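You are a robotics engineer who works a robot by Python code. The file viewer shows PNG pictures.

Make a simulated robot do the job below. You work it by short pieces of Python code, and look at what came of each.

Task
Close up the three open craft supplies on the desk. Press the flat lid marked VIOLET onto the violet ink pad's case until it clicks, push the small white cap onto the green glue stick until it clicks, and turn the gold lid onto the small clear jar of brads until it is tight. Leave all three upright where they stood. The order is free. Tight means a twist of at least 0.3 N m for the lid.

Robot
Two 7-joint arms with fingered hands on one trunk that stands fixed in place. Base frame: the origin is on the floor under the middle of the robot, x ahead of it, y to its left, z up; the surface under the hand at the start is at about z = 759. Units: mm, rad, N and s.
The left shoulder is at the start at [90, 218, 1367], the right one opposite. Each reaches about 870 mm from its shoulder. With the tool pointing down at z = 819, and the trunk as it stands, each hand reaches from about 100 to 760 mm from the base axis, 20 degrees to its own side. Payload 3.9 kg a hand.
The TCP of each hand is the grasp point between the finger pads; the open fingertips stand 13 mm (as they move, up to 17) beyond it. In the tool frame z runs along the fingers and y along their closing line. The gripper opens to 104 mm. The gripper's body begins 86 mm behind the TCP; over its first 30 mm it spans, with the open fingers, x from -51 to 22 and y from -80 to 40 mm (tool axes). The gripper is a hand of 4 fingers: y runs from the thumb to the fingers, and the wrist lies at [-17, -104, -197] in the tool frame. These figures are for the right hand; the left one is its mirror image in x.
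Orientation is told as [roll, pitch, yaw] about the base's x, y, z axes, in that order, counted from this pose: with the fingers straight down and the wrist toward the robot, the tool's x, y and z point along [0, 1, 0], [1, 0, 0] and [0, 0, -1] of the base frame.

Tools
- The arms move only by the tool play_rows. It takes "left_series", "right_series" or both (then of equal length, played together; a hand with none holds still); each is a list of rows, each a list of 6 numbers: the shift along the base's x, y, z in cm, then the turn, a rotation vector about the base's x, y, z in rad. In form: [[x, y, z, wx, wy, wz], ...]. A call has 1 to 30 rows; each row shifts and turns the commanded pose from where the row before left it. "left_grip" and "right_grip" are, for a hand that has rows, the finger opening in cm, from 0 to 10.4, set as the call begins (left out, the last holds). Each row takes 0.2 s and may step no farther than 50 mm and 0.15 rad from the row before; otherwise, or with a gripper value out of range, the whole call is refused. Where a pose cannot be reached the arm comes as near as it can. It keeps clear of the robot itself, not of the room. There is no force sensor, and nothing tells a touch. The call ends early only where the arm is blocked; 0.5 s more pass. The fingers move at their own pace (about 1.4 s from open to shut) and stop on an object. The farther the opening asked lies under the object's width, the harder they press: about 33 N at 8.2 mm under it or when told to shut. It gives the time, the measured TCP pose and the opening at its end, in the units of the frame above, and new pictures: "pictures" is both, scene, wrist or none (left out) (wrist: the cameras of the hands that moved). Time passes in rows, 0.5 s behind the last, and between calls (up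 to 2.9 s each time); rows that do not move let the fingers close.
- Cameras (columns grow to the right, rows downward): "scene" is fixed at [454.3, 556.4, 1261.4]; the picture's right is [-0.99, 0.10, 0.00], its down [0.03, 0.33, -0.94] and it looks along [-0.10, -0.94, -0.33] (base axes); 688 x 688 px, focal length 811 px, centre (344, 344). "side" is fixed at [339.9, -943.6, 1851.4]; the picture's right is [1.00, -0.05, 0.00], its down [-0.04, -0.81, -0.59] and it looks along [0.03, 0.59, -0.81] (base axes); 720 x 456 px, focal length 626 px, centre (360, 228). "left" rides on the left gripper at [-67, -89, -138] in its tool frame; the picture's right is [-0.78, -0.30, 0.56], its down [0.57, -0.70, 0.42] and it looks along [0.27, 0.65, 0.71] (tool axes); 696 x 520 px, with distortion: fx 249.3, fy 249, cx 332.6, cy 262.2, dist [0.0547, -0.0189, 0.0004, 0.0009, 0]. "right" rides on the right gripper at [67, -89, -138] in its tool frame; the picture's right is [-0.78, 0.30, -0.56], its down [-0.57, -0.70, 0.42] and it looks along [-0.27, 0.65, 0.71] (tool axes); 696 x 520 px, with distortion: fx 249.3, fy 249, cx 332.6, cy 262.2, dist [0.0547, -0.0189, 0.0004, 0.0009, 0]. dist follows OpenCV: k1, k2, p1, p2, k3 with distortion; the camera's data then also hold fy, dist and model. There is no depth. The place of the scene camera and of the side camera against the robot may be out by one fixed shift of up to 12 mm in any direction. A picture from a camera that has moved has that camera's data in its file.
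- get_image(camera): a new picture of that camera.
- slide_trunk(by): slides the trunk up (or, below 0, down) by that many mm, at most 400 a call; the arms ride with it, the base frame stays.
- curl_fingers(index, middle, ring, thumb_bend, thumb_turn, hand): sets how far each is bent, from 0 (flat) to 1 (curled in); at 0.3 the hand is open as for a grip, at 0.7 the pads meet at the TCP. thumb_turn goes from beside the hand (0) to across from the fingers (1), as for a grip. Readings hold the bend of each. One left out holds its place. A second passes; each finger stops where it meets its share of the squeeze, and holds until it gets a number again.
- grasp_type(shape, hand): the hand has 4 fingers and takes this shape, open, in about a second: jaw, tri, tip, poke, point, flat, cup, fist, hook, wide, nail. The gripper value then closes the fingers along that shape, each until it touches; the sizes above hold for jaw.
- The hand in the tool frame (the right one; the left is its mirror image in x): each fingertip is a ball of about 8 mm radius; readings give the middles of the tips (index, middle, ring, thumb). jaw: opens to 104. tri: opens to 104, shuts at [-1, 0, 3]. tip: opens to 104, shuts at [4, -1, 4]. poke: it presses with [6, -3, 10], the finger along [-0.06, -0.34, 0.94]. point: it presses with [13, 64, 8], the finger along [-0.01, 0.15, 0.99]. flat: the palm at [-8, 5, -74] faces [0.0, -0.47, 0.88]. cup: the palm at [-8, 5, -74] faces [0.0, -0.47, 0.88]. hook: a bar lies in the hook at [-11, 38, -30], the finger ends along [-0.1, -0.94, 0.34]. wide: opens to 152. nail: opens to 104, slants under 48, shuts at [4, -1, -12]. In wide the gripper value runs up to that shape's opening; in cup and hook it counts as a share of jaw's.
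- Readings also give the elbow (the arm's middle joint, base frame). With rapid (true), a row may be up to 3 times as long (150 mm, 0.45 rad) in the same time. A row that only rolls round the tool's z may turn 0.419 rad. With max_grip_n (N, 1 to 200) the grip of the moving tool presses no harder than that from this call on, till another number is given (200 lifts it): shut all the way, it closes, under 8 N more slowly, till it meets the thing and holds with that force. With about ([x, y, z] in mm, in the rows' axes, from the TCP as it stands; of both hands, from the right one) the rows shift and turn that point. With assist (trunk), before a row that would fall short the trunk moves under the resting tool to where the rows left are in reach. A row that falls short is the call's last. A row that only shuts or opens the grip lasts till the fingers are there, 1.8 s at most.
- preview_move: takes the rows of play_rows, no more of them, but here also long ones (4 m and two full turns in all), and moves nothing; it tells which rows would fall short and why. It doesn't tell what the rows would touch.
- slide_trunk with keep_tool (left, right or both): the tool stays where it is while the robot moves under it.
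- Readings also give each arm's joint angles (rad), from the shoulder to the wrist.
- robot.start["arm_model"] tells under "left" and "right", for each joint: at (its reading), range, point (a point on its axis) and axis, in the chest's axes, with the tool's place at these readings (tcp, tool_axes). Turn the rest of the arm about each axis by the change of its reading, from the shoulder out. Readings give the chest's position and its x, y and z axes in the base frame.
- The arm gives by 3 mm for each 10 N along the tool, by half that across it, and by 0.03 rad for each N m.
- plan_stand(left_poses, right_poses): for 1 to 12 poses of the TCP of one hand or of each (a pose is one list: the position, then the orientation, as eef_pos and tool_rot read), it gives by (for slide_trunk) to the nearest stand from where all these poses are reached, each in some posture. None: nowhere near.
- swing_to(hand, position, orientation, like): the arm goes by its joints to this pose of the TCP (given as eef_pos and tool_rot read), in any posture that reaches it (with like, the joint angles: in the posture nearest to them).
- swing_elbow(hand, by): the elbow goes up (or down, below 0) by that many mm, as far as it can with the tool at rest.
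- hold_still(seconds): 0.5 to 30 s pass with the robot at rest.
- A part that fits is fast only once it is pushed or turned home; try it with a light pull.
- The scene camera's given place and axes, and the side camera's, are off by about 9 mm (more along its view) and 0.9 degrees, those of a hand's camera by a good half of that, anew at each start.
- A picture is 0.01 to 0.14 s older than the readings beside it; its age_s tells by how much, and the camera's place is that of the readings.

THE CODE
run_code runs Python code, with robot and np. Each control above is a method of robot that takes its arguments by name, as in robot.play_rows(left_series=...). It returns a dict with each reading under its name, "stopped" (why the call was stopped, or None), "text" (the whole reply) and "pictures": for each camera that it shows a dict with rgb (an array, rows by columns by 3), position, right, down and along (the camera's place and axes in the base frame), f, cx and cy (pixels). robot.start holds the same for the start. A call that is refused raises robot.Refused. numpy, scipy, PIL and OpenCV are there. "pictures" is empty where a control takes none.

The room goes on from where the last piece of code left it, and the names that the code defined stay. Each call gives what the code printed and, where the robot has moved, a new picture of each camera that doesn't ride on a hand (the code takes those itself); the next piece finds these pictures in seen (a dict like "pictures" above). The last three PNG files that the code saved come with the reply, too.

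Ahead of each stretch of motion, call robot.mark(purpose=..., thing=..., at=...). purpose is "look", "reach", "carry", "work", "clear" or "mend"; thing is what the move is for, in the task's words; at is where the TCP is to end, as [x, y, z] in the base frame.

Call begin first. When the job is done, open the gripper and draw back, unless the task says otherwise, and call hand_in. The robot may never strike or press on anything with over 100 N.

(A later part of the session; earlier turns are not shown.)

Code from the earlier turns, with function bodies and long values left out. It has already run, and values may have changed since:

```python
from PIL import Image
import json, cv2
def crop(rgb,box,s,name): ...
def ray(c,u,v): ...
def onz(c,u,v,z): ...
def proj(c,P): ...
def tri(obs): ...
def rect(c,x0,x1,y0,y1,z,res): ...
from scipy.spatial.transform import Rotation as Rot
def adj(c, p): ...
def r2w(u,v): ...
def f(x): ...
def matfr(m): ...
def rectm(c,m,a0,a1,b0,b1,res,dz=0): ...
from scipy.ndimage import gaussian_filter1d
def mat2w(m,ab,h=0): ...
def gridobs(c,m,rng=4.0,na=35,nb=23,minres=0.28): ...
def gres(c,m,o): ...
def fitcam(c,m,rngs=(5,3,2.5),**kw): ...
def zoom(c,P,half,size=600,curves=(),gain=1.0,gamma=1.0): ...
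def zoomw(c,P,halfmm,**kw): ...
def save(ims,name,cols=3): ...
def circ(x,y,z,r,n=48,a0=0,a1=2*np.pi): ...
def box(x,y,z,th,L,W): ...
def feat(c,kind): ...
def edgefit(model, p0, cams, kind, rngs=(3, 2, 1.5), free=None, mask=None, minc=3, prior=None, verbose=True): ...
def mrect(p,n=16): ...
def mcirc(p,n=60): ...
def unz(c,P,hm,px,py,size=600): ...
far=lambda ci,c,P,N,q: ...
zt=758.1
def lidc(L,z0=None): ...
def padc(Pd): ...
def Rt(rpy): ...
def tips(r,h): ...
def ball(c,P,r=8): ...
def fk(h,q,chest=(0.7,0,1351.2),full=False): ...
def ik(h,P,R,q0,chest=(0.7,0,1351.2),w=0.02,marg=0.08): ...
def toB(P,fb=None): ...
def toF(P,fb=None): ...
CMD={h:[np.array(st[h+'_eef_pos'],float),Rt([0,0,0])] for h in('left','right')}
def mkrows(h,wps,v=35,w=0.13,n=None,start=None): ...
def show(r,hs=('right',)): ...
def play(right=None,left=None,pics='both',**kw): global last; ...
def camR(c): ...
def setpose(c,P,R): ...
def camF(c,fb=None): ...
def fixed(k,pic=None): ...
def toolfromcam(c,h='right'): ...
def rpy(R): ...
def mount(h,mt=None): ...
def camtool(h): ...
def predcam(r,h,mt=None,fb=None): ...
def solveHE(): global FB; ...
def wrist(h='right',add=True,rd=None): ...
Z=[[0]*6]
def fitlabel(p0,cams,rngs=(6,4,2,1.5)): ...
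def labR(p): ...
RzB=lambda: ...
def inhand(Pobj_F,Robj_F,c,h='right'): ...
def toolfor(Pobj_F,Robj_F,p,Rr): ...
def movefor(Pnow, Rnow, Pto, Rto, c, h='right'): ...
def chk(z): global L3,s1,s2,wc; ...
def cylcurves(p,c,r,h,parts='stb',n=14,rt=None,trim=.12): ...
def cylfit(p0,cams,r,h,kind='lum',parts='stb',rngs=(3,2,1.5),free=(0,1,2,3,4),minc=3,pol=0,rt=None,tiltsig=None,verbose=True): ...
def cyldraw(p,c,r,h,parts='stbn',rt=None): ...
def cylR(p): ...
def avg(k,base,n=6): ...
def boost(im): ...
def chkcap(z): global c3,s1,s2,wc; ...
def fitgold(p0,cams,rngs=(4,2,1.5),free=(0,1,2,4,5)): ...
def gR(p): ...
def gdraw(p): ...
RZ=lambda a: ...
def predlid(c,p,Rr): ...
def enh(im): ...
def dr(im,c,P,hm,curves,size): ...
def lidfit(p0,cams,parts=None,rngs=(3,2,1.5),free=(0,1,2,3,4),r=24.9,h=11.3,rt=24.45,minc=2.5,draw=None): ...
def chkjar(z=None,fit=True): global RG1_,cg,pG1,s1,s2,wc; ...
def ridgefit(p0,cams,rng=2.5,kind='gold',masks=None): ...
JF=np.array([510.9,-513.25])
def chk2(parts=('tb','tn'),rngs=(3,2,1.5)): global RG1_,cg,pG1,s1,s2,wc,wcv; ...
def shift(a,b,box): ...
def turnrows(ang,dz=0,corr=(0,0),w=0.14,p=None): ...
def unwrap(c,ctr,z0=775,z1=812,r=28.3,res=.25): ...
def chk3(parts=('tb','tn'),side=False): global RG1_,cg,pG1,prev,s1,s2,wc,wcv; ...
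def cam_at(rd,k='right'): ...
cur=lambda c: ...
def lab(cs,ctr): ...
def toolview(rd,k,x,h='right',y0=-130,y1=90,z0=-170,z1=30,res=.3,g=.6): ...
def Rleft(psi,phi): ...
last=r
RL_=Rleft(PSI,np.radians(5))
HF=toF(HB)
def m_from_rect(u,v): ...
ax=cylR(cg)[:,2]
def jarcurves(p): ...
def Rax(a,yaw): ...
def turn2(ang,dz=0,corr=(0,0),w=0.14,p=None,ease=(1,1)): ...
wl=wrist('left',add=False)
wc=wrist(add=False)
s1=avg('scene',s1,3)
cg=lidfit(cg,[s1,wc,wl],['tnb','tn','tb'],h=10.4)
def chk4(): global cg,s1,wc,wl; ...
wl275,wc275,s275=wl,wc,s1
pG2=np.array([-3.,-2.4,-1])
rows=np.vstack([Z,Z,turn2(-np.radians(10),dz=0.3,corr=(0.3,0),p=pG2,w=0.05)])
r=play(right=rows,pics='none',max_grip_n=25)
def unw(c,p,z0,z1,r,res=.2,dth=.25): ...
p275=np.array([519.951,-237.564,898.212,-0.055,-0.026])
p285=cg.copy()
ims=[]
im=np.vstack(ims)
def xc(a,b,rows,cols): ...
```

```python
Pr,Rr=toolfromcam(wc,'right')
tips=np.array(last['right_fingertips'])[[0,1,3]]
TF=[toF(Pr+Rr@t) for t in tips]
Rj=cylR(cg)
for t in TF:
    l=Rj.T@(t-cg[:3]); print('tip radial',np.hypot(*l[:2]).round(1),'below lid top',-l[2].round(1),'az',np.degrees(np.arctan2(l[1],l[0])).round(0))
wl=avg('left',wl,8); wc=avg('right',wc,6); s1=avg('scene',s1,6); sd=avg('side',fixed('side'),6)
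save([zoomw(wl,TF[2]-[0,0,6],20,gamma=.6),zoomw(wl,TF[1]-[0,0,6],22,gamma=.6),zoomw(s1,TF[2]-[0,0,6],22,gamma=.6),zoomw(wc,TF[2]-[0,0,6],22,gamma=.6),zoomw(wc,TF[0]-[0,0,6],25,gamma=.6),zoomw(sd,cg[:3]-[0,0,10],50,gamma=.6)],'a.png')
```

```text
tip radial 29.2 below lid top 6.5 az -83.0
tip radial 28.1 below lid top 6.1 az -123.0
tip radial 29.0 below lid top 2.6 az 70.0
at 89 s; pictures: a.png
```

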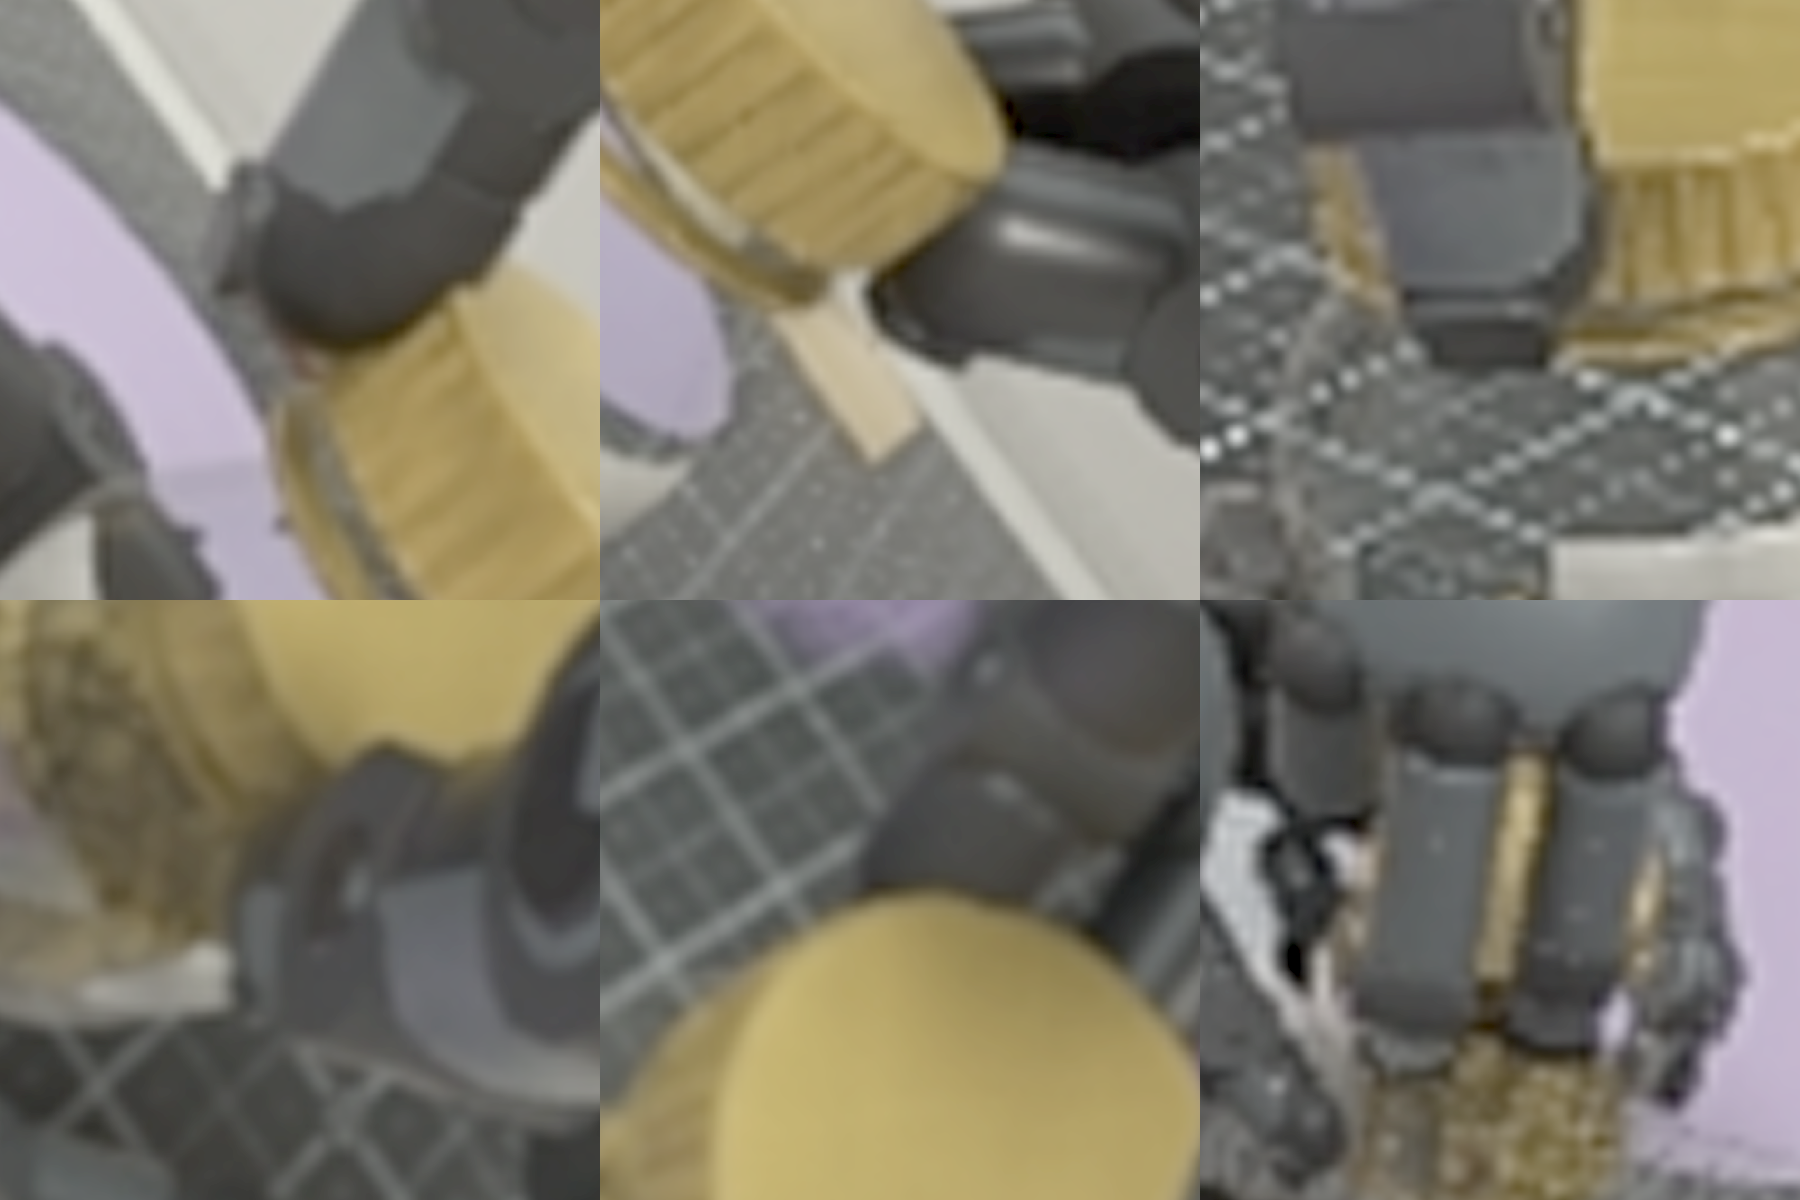

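```python
c0=dict(fixed('side')); c0['rgb']=robot.start['pictures']['side']['rgb']
c1=dict(fixed('scene')); c1['rgb']=robot.start['pictures']['scene']['rgb']
save([zoomw(c0,[JF[0],JF[1],zt+35],60,gamma=.7),zoomw(c1,[JF[0],JF[1],zt+35],60,gamma=.7)],'a.png',2)
Image.fromarray(cv2.resize(np.vstack([unwrap(c0,JF),unwrap(c1,JF)]),None,fx=2,fy=1)).save('b.png')
print(JF,zt)
HT=74.6
Pt,Rt_=movefor(cg[:3],cylR(cg),np.array([JF[0],JF[1],zt+HT+14]),RZ(np.radians(145)),wc)
print(Pt,rpy(Rt_))
P0,R0=CMD['right']; rv=Rot.from_matrix(Rt_@R0.T).as_rotvec(); print(rv)
rr=mkrows('right',[(P0+[14,-55,0],rv*.2),(np.array([532,-420,884.]),rv*.66),(Pt,rv)],v=35,w=0.13)
Lp,Lr=CMD['left']
rl=mkrows('left',[(Lp-70*RL_[:,2],Lr),(Lp-150*RL_[:,2]+[0,0,60],Lr)],v=22)
print(len(rr),len(rl))
rl=np.vstack([rl,np.zeros((len(rr)-len(rl),6))])
rr=np.vstack([Z,rr]); rl=np.vstack([Z,rl])
print(np.round(np.c_[P0+10*np.cumsum(rr[:,:3],0),Lp+10*np.cumsum(rl[:,:3],0),rr[:,5]],2))
print(robot.preview_move(right_series=rr.tolist(),left_series=rl.tolist())['text'])
```

```text
[ 510.9  -513.25] 758.1
[ 511.25 -514.02  848.76] [-0.04  0.03  0.61]
[-0.01  0.08  2.53]
25 10
[[ 524.22 -245.83  900.79  520.54 -243.81  848.32    0.  ]
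 [ 526.18 -250.9   900.79  517.12 -233.29  848.49    0.05]
 [ 528.52 -257.05  900.79  512.51 -219.1   849.24    0.06]
 [ 531.09 -264.22  900.79  507.12 -202.51  850.81    0.07]
 [ 533.69 -272.38  900.79  501.36 -184.77  853.23    0.07]
 [ 536.02 -281.47  900.79  495.58 -166.98  857.39    0.08]
 [ 537.68 -291.49  900.79  489.99 -149.79  867.06    0.09]
 [ 538.22 -302.39  900.78  484.86 -133.99  880.81    0.1 ]
 [ 538.1  -314.2   900.43  480.42 -120.32  896.1     0.11]
 [ 537.81 -326.84  899.55  476.87 -109.39  910.38    0.12]
 [ 537.33 -340.16  898.15  474.37 -101.7   921.4     0.13]
 [ 536.68 -353.99  896.29  474.37 -101.7   921.4     0.14]
 [ 535.88 -368.14  894.05  474.37 -101.7   921.4     0.14]
 [ 534.95 -382.41  891.51  474.37 -101.7   921.4     0.14]
 [ 533.91 -396.58  888.79  474.37 -101.7   921.4     0.14]
 [ 532.81 -410.46  885.98  474.37 -101.7   921.4     0.13]
 [ 531.63 -423.87  883.16  474.37 -101.7   921.4     0.13]
 [ 530.   -436.83  879.84  474.37 -101.7   921.4     0.12]
 [ 527.88 -449.29  875.99  474.37 -101.7   921.4     0.12]
 [ 525.43 -461.15  871.81  474.37 -101.7   921.4     0.11]
 [ 522.82 -472.31  867.47  474.37 -101.7   921.4     0.1 ]
 [ 520.16 -482.67  863.14  474.37 -101.7   921.4     0.09]
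 [ 517.58 -492.12  858.98  474.37 -101.7   921.4     0.09]
 [ 515.19 -500.57  855.12  474.37 -101.7   921.4     0.08]
 [ 513.05 -507.9   851.68  474.37 -101.7   921.4     0.07]
 [ 511.25 -514.02  848.76  474.37 -101.7   921.4     0.05]]
every row is in reach
left fingertips at the last pose, as now bent (base frame): [[507.0, -96.0, 931.0], [507.0, -96.0, 910.0], [450.0, -40.0, 897.0], [444.0, -115.0, 920.0]]
right fingertips at the last pose, as now bent (base frame): [[523.0, -494.0, 845.0], [536.0, -509.0, 846.0], [522.0, -538.0, 916.0], [484.0, -535.0, 848.0]]
at 89 s; pictures: scene, side, a.png, b.png
```

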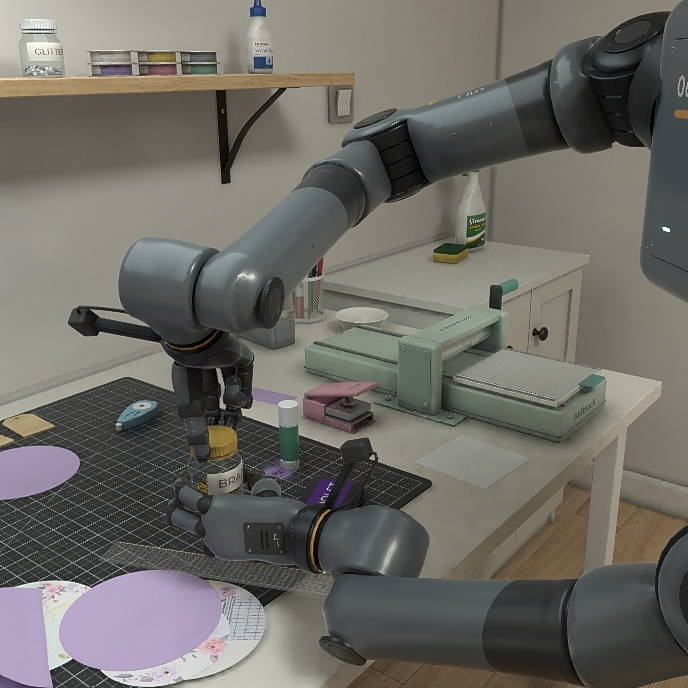

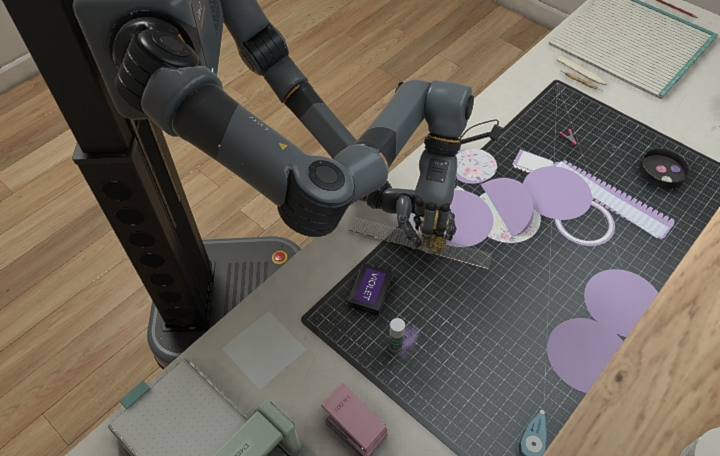

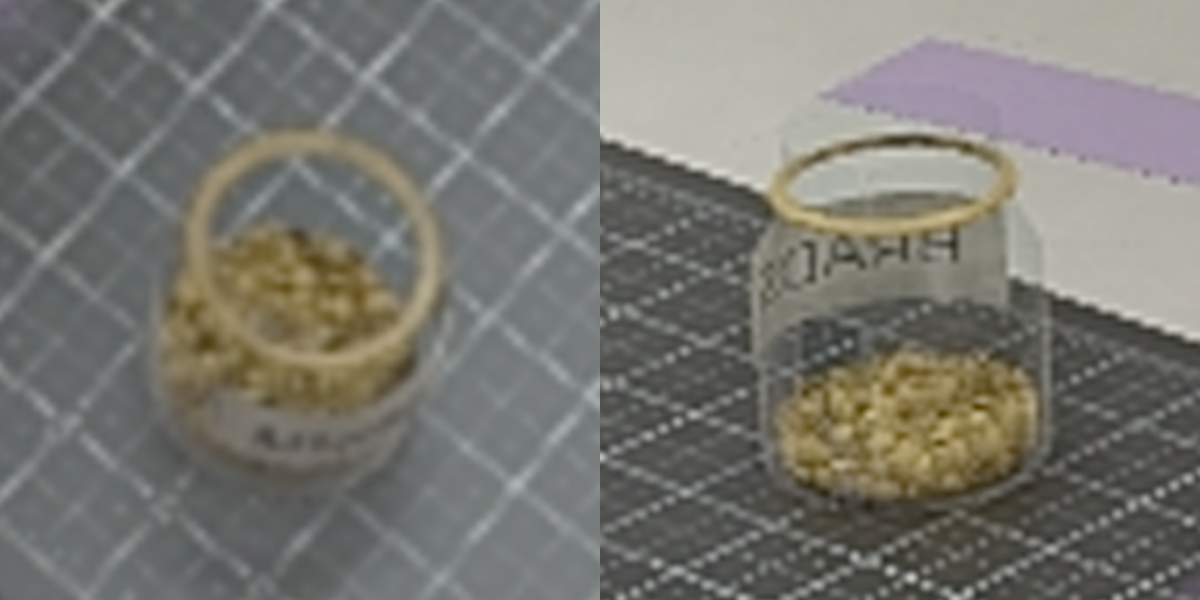

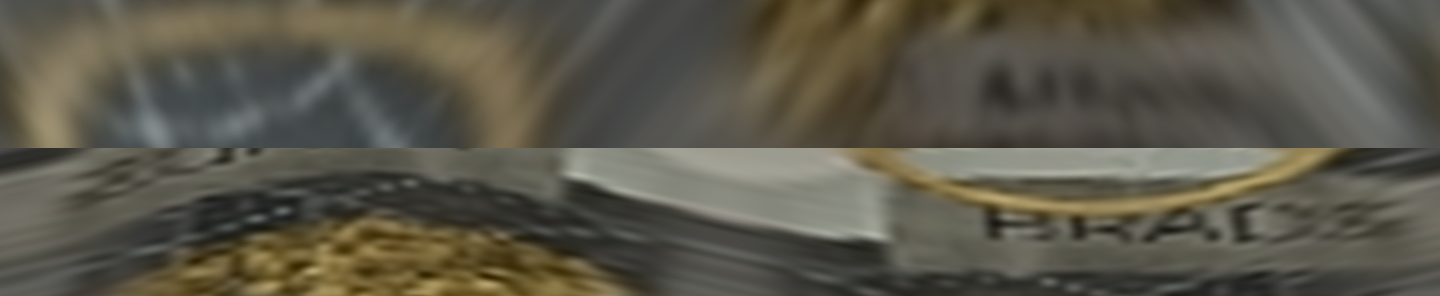

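```python
robot.mark(purpose='carry',thing='closed jar of brads',at=[511,-514,835])
wcH=wc; cgH=cg.copy(); pIn,RIn=inhand(cg[:3],cylR(cg),wc)
r=play(right=rr,left=rl,left_grip=8.0,pics='none')
wc=wrist(add=False); s1=avg('scene',fixed('scene'),4); sd=avg('side',fixed('side'),4)
Pr,Rr=toolfromcam(wc,'right'); ax=RzB().T@Rr@RIn[:,2]
cg=np.r_[toF(Pr+Rr@pIn),-ax[1],ax[0]]; print('pred',cg)
cg=lidfit(cg,[s1,wc],['tnb','tn'],h=10.4); print('in right',inhand(cg[:3],cylR(cg),wc)[0])
def jc(p):
    R=cylR(p); return [(circ(0,0,z,r_)@R.T+p[:3]) for z,r_ in[(0,24.45),(-14,24.5),(-26,28.8),(-74.6,28.5)]]
save([zoomw(c,cg[:3]-[0,0,38],62,gamma=.7) for c in (s1,sd,wc)]+[zoomw(c,cg[:3]-[0,0,38],62,gamma=.7,curves=jc(cg)) for c in (s1,sd,wc)],'a.png')
```

```text
t 96.1 stopped None
right [ 510.1 -512.4  849.9] [-0.045, 0.031, 0.61] err [-1.15  1.62  1.14] [-0.0065, -0.1214, -1.9166] gap 37.3 
  tips [[8.9, 25.2, 4.0], [-11.4, 26.4, 4.0], [-29.1, -4.9, -65.4], [-0.1, -31.8, 2.4]] 
  q [1.433, 1.491, -2.522, 1.415, 0.529, 0.503, 0.951] elbow [209.2, -480.4, 1303.5] chest [-0.1, -0.4, 1246.7]
left [ 474.1 -101.6  920.1] [-1.486, 0.002, 0.313] err [-0.27  0.1  -1.3 ] [0.5732, -1.8238, -0.1534] gap 79.0 
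  tips [[-10.8, 47.1, 4.3], [10.9, 47.8, 3.4], [30.1, -7.1, -54.8], [0.9, -48.7, 2.6]] 
  q [-0.023, 0.354, -0.745, 1.644, -2.082, -0.162, -2.417] elbow [86.2, 303.3, 965.0] chest [-0.1, -0.4, 1246.7]
Traceback (most recent call last):
  File "code77", line 4, in <module>
    wc=wrist(add=False); s1=avg('scene',fixed('scene'),4); sd=avg('side',fixed('side'),4)
  File "code17", line 32, in wrist
    c0=predcam(rd,h); c0['rgb']=g['rgb']; c,o=fitcam(c0,m0,rngs=(4,3,2.5))
  File "code17", line 13, in predcam
    return camF(setpose(P0[h],np.array(r[h+'_eef_pos'])+R@p,R@Rc),fb)
                        ~~^^^
IndexError: only integers, slices (`:`), ellipsis (`...`), numpy.newaxis (`None`) and integer or boolean arrays are valid indices
at 96 s; pictures: scene, side
```

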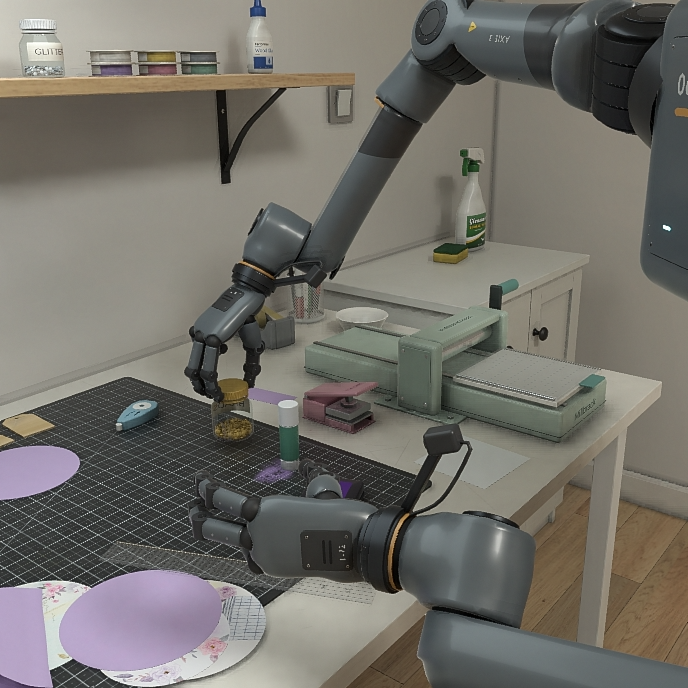

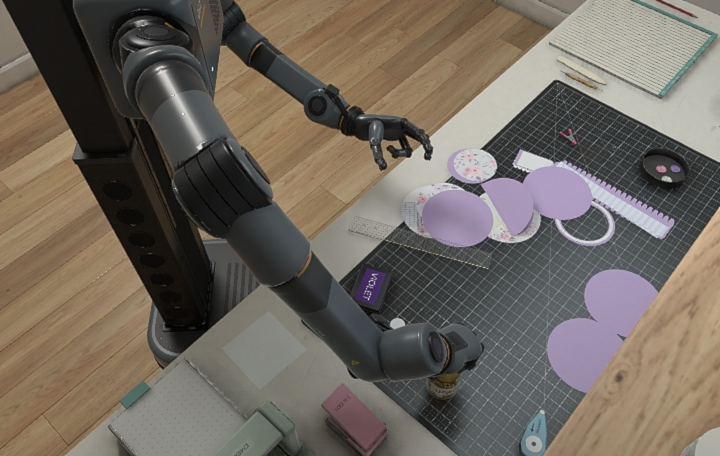

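```python
P0=robot.start['pictures']; R0=np.array([[0,1,0],[1,0,0],[0,0,-1.]]).T
show(last,('right','left'))
wc=wrist(add=False); s1=avg('scene',fixed('scene'),4); sd=avg('side',fixed('side'),4)
Pr,Rr=toolfromcam(wc,'right'); ax=RzB().T@Rr@RIn[:,2]
cg=np.r_[toF(Pr+Rr@pIn),-ax[1],ax[0]]; print('pred',cg.round(3).tolist())
cg=lidfit(cg,[s1,wc],['tnb','tn'],h=10.4); print('in right',inhand(cg[:3],cylR(cg),wc)[0])
def jc(p):
    R=cylR(p); return [(circ(0,0,z,r_)@R.T+p[:3]) for z,r_ in[(0,24.45),(-14,24.5),(-26,28.8),(-74.6,28.5)]]
save([zoomw(c,cg[:3]-[0,0,38],62,gamma=.7) for c in (s1,sd,wc)]+[zoomw(c,cg[:3]-[0,0,38],62,gamma=.7,curves=jc(cg)) for c in (s1,sd,wc)],'a.png')
```

```text
t 96.1 stopped None
right [ 510.1 -512.4  849.9] [-0.045, 0.031, 0.61] err [-1.15  1.62  1.14] [-0.0025, 0.0, -0.0007] gap 37.3 
  tips [[8.9, 25.2, 4.0], [-11.4, 26.4, 4.0], [-29.1, -4.9, -65.4], [-0.1, -31.8, 2.4]] 
  q [1.433, 1.491, -2.522, 1.415, 0.529, 0.503, 0.951] elbow [209.2, -480.4, 1303.5] chest [-0.1, -0.4, 1246.7]
left [ 474.1 -101.6  920.1] [-1.486, 0.002, 0.313] err [-0.27  0.1  -1.3 ] [-0.003, 0.0011, -0.0012] gap 79.0 
  tips [[-10.8, 47.1, 4.3], [10.9, 47.8, 3.4], [30.1, -7.1, -54.8], [0.9, -48.7, 2.6]] 
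  q [-0.023, 0.354, -0.745, 1.644, -2.082, -0.162, -2.417] elbow [86.2, 303.3, 965.0] chest [-0.1, -0.4, 1246.7]
449 448 rms 0.125
right tool by cam [ 508.72 -514.22  849.68] [-0.043, 0.0297, 0.61] minus cmd [-2.53 -0.2   0.92] [-0.0001, 0.0001, -0.0007]
pred [510.556, -512.87, 846.796, -0.001, -0.003]
lid [510.429, -510.724, 847.213, -0.061, 0.002] n [103, 58] med 0.16
in right [-2.2  -1.28 -1.5 ]
at 96 s; pictures: a.png
```

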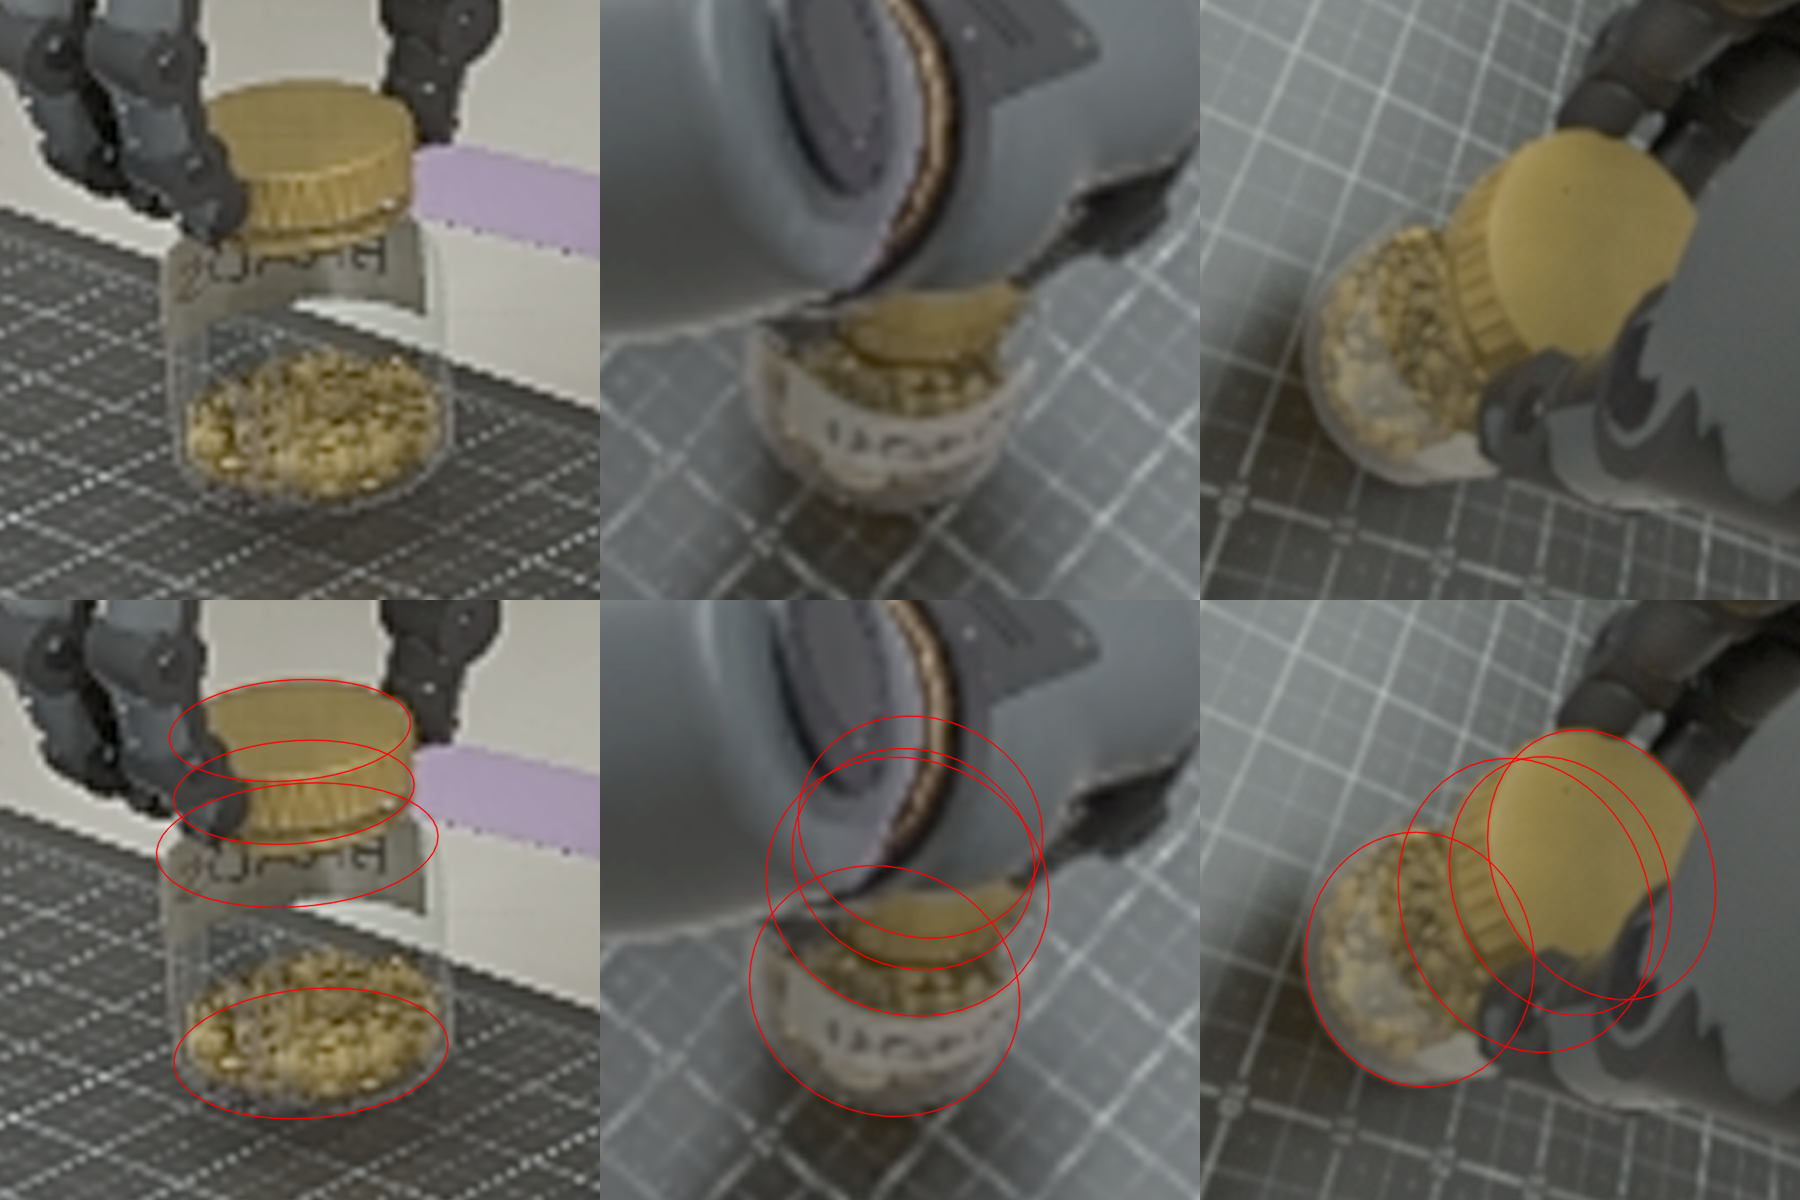

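```python
pU=np.array([JF[0],JF[1],zt+74.6,0,0])
def jb(p): return jc(p)[2:]
pB=cg.copy(); pB[3]=0
save([zoomw(c0,pU[:3]-[0,0,60],42,gamma=.7,curves=jb(pU)),zoomw(sd,cg[:3]-[0,0,60],42,gamma=.7,curves=jb(cg)),zoomw(sd,cg[:3]-[0,0,60],42,gamma=.7,curves=jb(pB)),
      zoomw(c1,pU[:3]-[0,0,60],42,gamma=.7,curves=jb(pU)),zoomw(wc,cg[:3]-[0,0,60],42,gamma=.7,curves=jb(cg)),zoomw(wc,cg[:3]-[0,0,60],42,gamma=.7,curves=jb(pB))],'a.png')
```

```text
at 96 s; pictures: a.png
```

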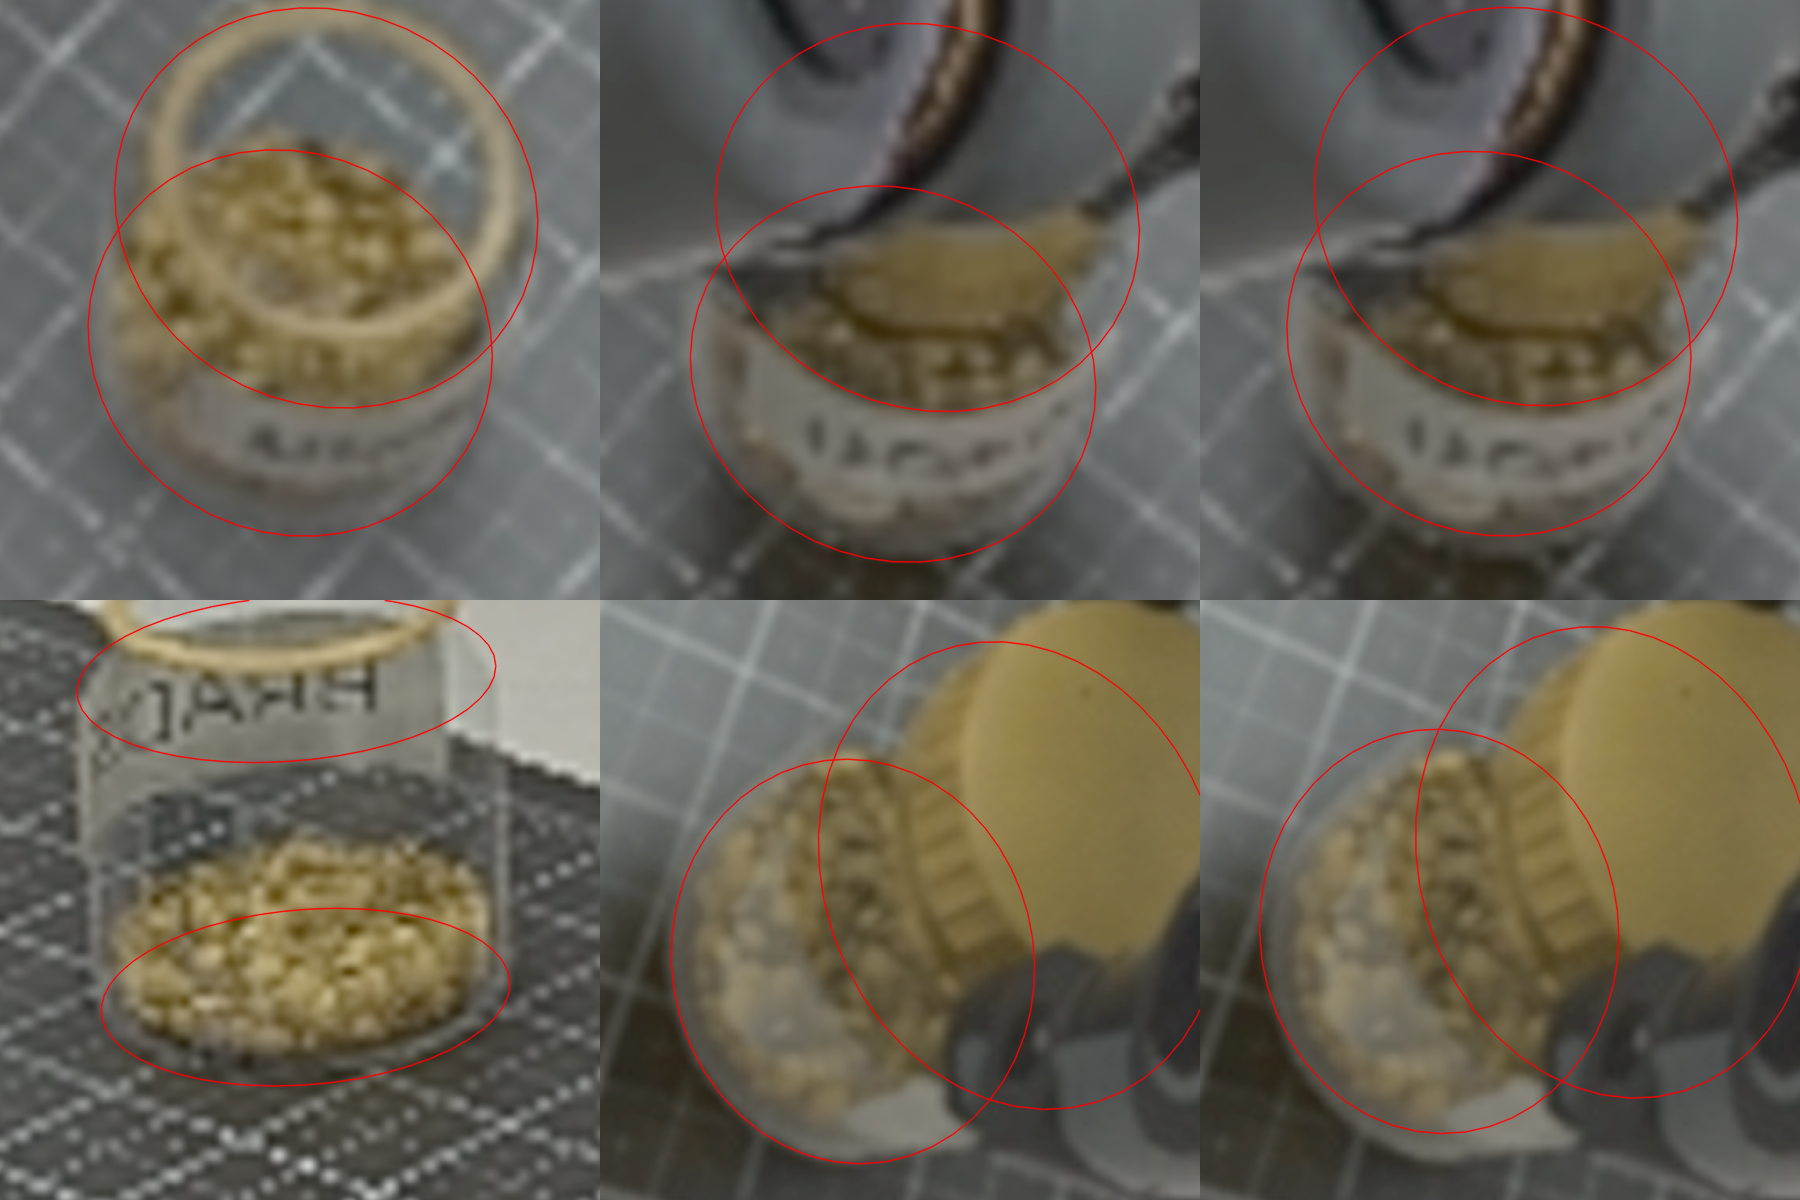

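```python
pN=cg.copy(); pN[3]=-0.055
Pd,Rd=movefor(pN[:3],cylR(pN),np.array([JF[0],JF[1],zt+74.6-0.7]),np.eye(3),wc)
pIn,RIn=inhand(pN[:3],cylR(pN),wc)
Pc=CMD['right'][0]
rows=mkrows('right',[(np.r_[Pd[:2],Pd[2]+5],Rd),(Pd,Rd)],v=4,w=.03,n=5)
print(Pd,rpy(Rd),rows.round(3))
robot.mark(purpose='carry',thing='closed jar of brads',at=Pd.round().tolist())
r=play(right=rows,pics='none')
wc=wrist(add=False); s1=avg('scene',fixed('scene'),4); sd=avg('side',fixed('side'),4)
Pr,Rr=toolfromcam(wc,'right'); ax=RzB().T@Rr@RIn[:,2]
cg=np.r_[toF(Pr+Rr@pIn),-ax[1],ax[0]]; print('pred',cg.round(3).tolist())
cg=lidfit(cg,[s1,wc],['tnb','tn'],h=10.4); print('in right',inhand(cg[:3],cylR(cg),wc)[0],'lid top over mat',cg[2]-zt)
save([zoomw(c,pU[:3]-[0,0,45],55,gamma=.7,curves=jb(pU)[1:]) for c in (s1,sd,wc,c1,c0)],'a.png')
```

```text
[ 511.71 -516.46  833.68] [ 0.   -0.    0.61] [[ 0.02 -0.09 -0.26  0.02 -0.    0.  ]
 [ 0.02 -0.1  -0.36  0.02 -0.    0.  ]
 [ 0.01 -0.05 -0.38  0.01 -0.    0.  ]
 [ 0.   -0.   -0.31  0.   -0.    0.  ]
 [ 0.    0.   -0.2   0.    0.    0.  ]]
t 97.6 stopped None
right [ 509.3 -517.2  836.7] [-0.002, -0.007, 0.609] err [-2.41 -0.74  3.02] [-0.0004, -0.0039, -0.0023] gap 37.5 
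  tips [[8.9, 25.2, 4.0], [-11.8, 25.5, 3.8], [-29.1, -4.9, -65.4], [-0.1, -31.8, 2.4]] 
  q [1.237, 1.466, -2.339, 1.311, 0.499, 0.581, 0.984] elbow [208.6, -482.9, 1277.2] chest [-0.6, 0.8, 1247.7]
439 439 rms 0.13
right tool by cam [ 509.77 -516.54  835.74] [-0.0015, -0.0072, 0.6097] minus cmd [-1.95 -0.09  2.06] [0.0001, -0.0038, -0.0016]
pred [511.473, -513.13, 833.142, 0.0, -0.004]
lid [511.612, -513.109, 833.705, -0.02, -0.0] n [103, 58] med 0.19
in right [-2.27 -1.15 -2.06] lid top over mat 75.60456783788868
at 98 s; pictures: scene, side, a.png
```

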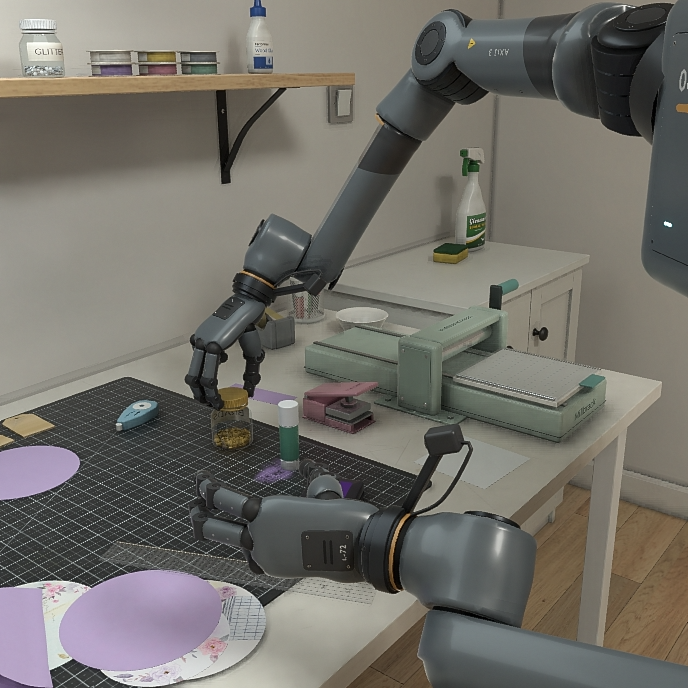

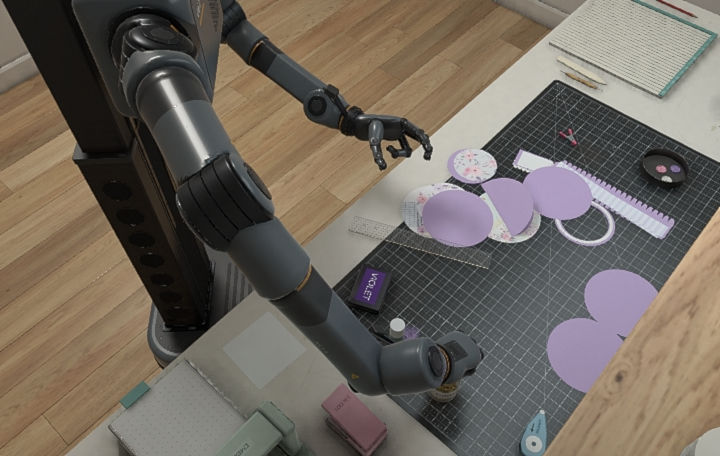

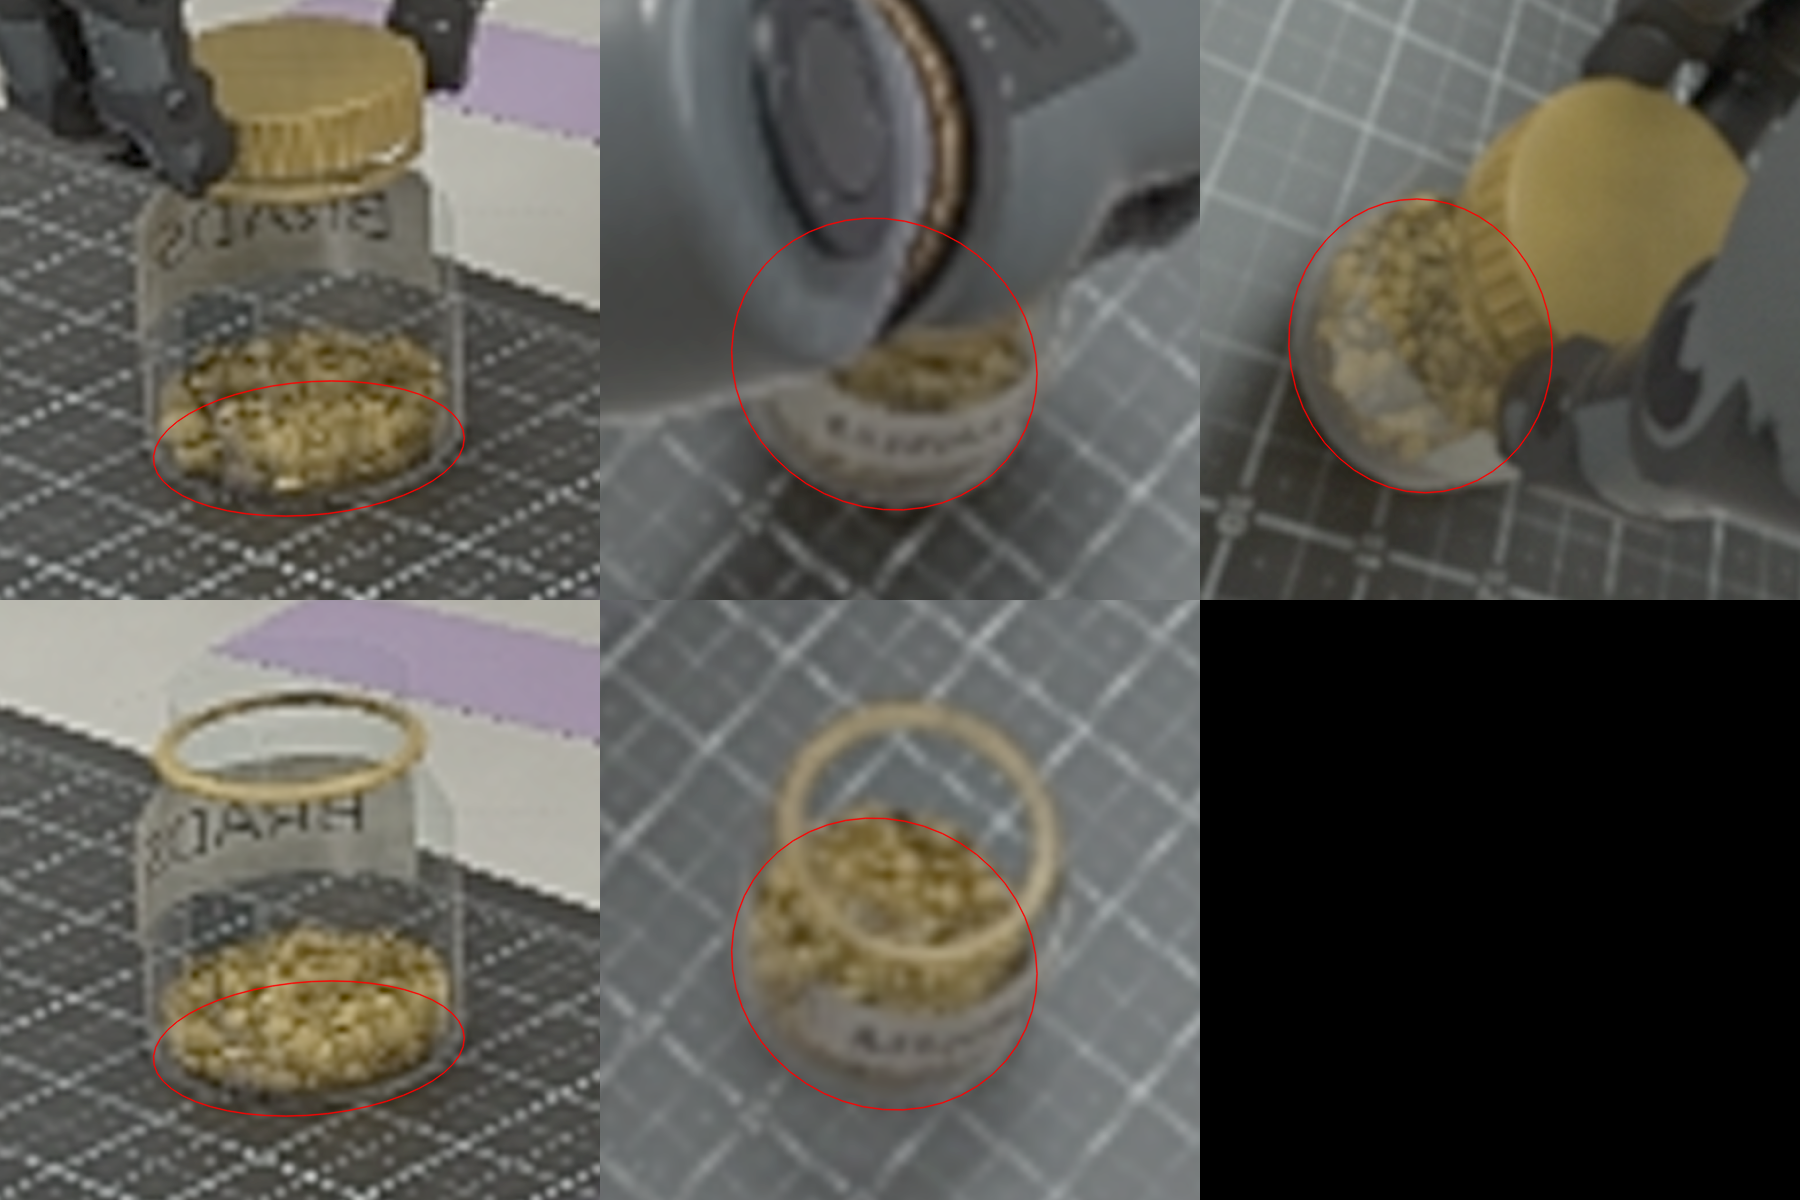

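```python
Pc,Rc_=CMD['right']; Pe=np.array([465,-470,990.])
rows=np.vstack([Z,mkrows('right',[(Pc+[0,0,40],Rc_),(Pe,Rt([0,0,0.35]))],v=28)])
pv=robot.preview_move(right_series=rows.tolist())['text']; print(pv); print((Pc+10*np.cumsum(rows[:,:3],0)).round(1))
if pv.startswith('every row'):
    robot.mark(purpose='clear',thing='closed jar of brads',at=Pe.tolist())
    r=play(right=rows,right_grip=7.6,pics='none')
    wc=wrist(add=False); s1=avg('scene',fixed('scene'),6); sd=avg('side',fixed('side'),6); wl=wrist('left',add=False)
    cg=lidfit(cg,[s1,wc],['tnb','tn'],h=10.4); print('lid top over mat',cg[2]-zt)
    G=toF(np.array([432,-434,810.])); I_=toF(np.array([391.6,-312,775.])); J=pU[:3]-[0,0,38]
    save([zoomw(s1,J,55,gamma=.7),zoomw(s1,G,55,gamma=.7),zoomw(sd,I_,70,gamma=.7),zoomw(wc,J,55,gamma=.7),zoomw(wc,G,60,gamma=.7),zoomw(wl,I_,70,gamma=.7)],'a.png')
```

```text
every row is in reach
right fingertips at the last pose, as now bent (base frame): [[483.0, -453.0, 987.0], [490.0, -472.0, 987.0], [468.0, -500.0, 1056.0], [434.0, -481.0, 988.0]]
[[ 511.7 -516.5  833.7]
 [ 511.7 -516.5  844.9]
 [ 511.7 -516.5  861.4]
 [ 511.3 -516.1  882.3]
 [ 506.7 -511.5  906. ]
 [ 497.6 -502.4  930.6]
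 [ 485.9 -490.8  954.4]
 [ 474.1 -479.1  975. ]
 [ 465.  -470.   990. ]]
t 100.9 stopped None
right [ 463.1 -471.6  991.8] [-0.008, -0.004, 0.35] err [-1.9 -1.6  1.8] [-0.0061, -0.0065, -0.0] gap 76.0 
  tips [[10.9, 45.3, 4.3], [-11.4, 46.3, 3.4], [-29.8, -6.6, -54.5], [0.4, -46.8, 3.0]] 
  q [1.412, 2.053, -2.025, 1.784, -0.667, 0.48, 2.133] elbow [60.2, -496.5, 1340.1] chest [-0.8, 0.0, 1245.9]
496 496 rms 0.137
right tool by cam [ 463.51 -471.35  990.92] [-0.0074, -0.0035, 0.3498] minus cmd [-1.49 -1.35  0.92] [-0.0058, -0.0058, -0.0002]
283 283 rms 0.135
left tool by cam [ 473.11 -102.14  922.17] [-1.4854, 0.0028, 0.3125] minus cmd [-1.25 -0.44  0.78] [-0.0027, 0.0021, -0.0017]
lid [511.789, -513.73, 833.249, 0.017, -0.02] n [127, 65] med 0.18
lid top over mat 75.14907624842294
at 101 s; pictures: scene, side, a.png
```

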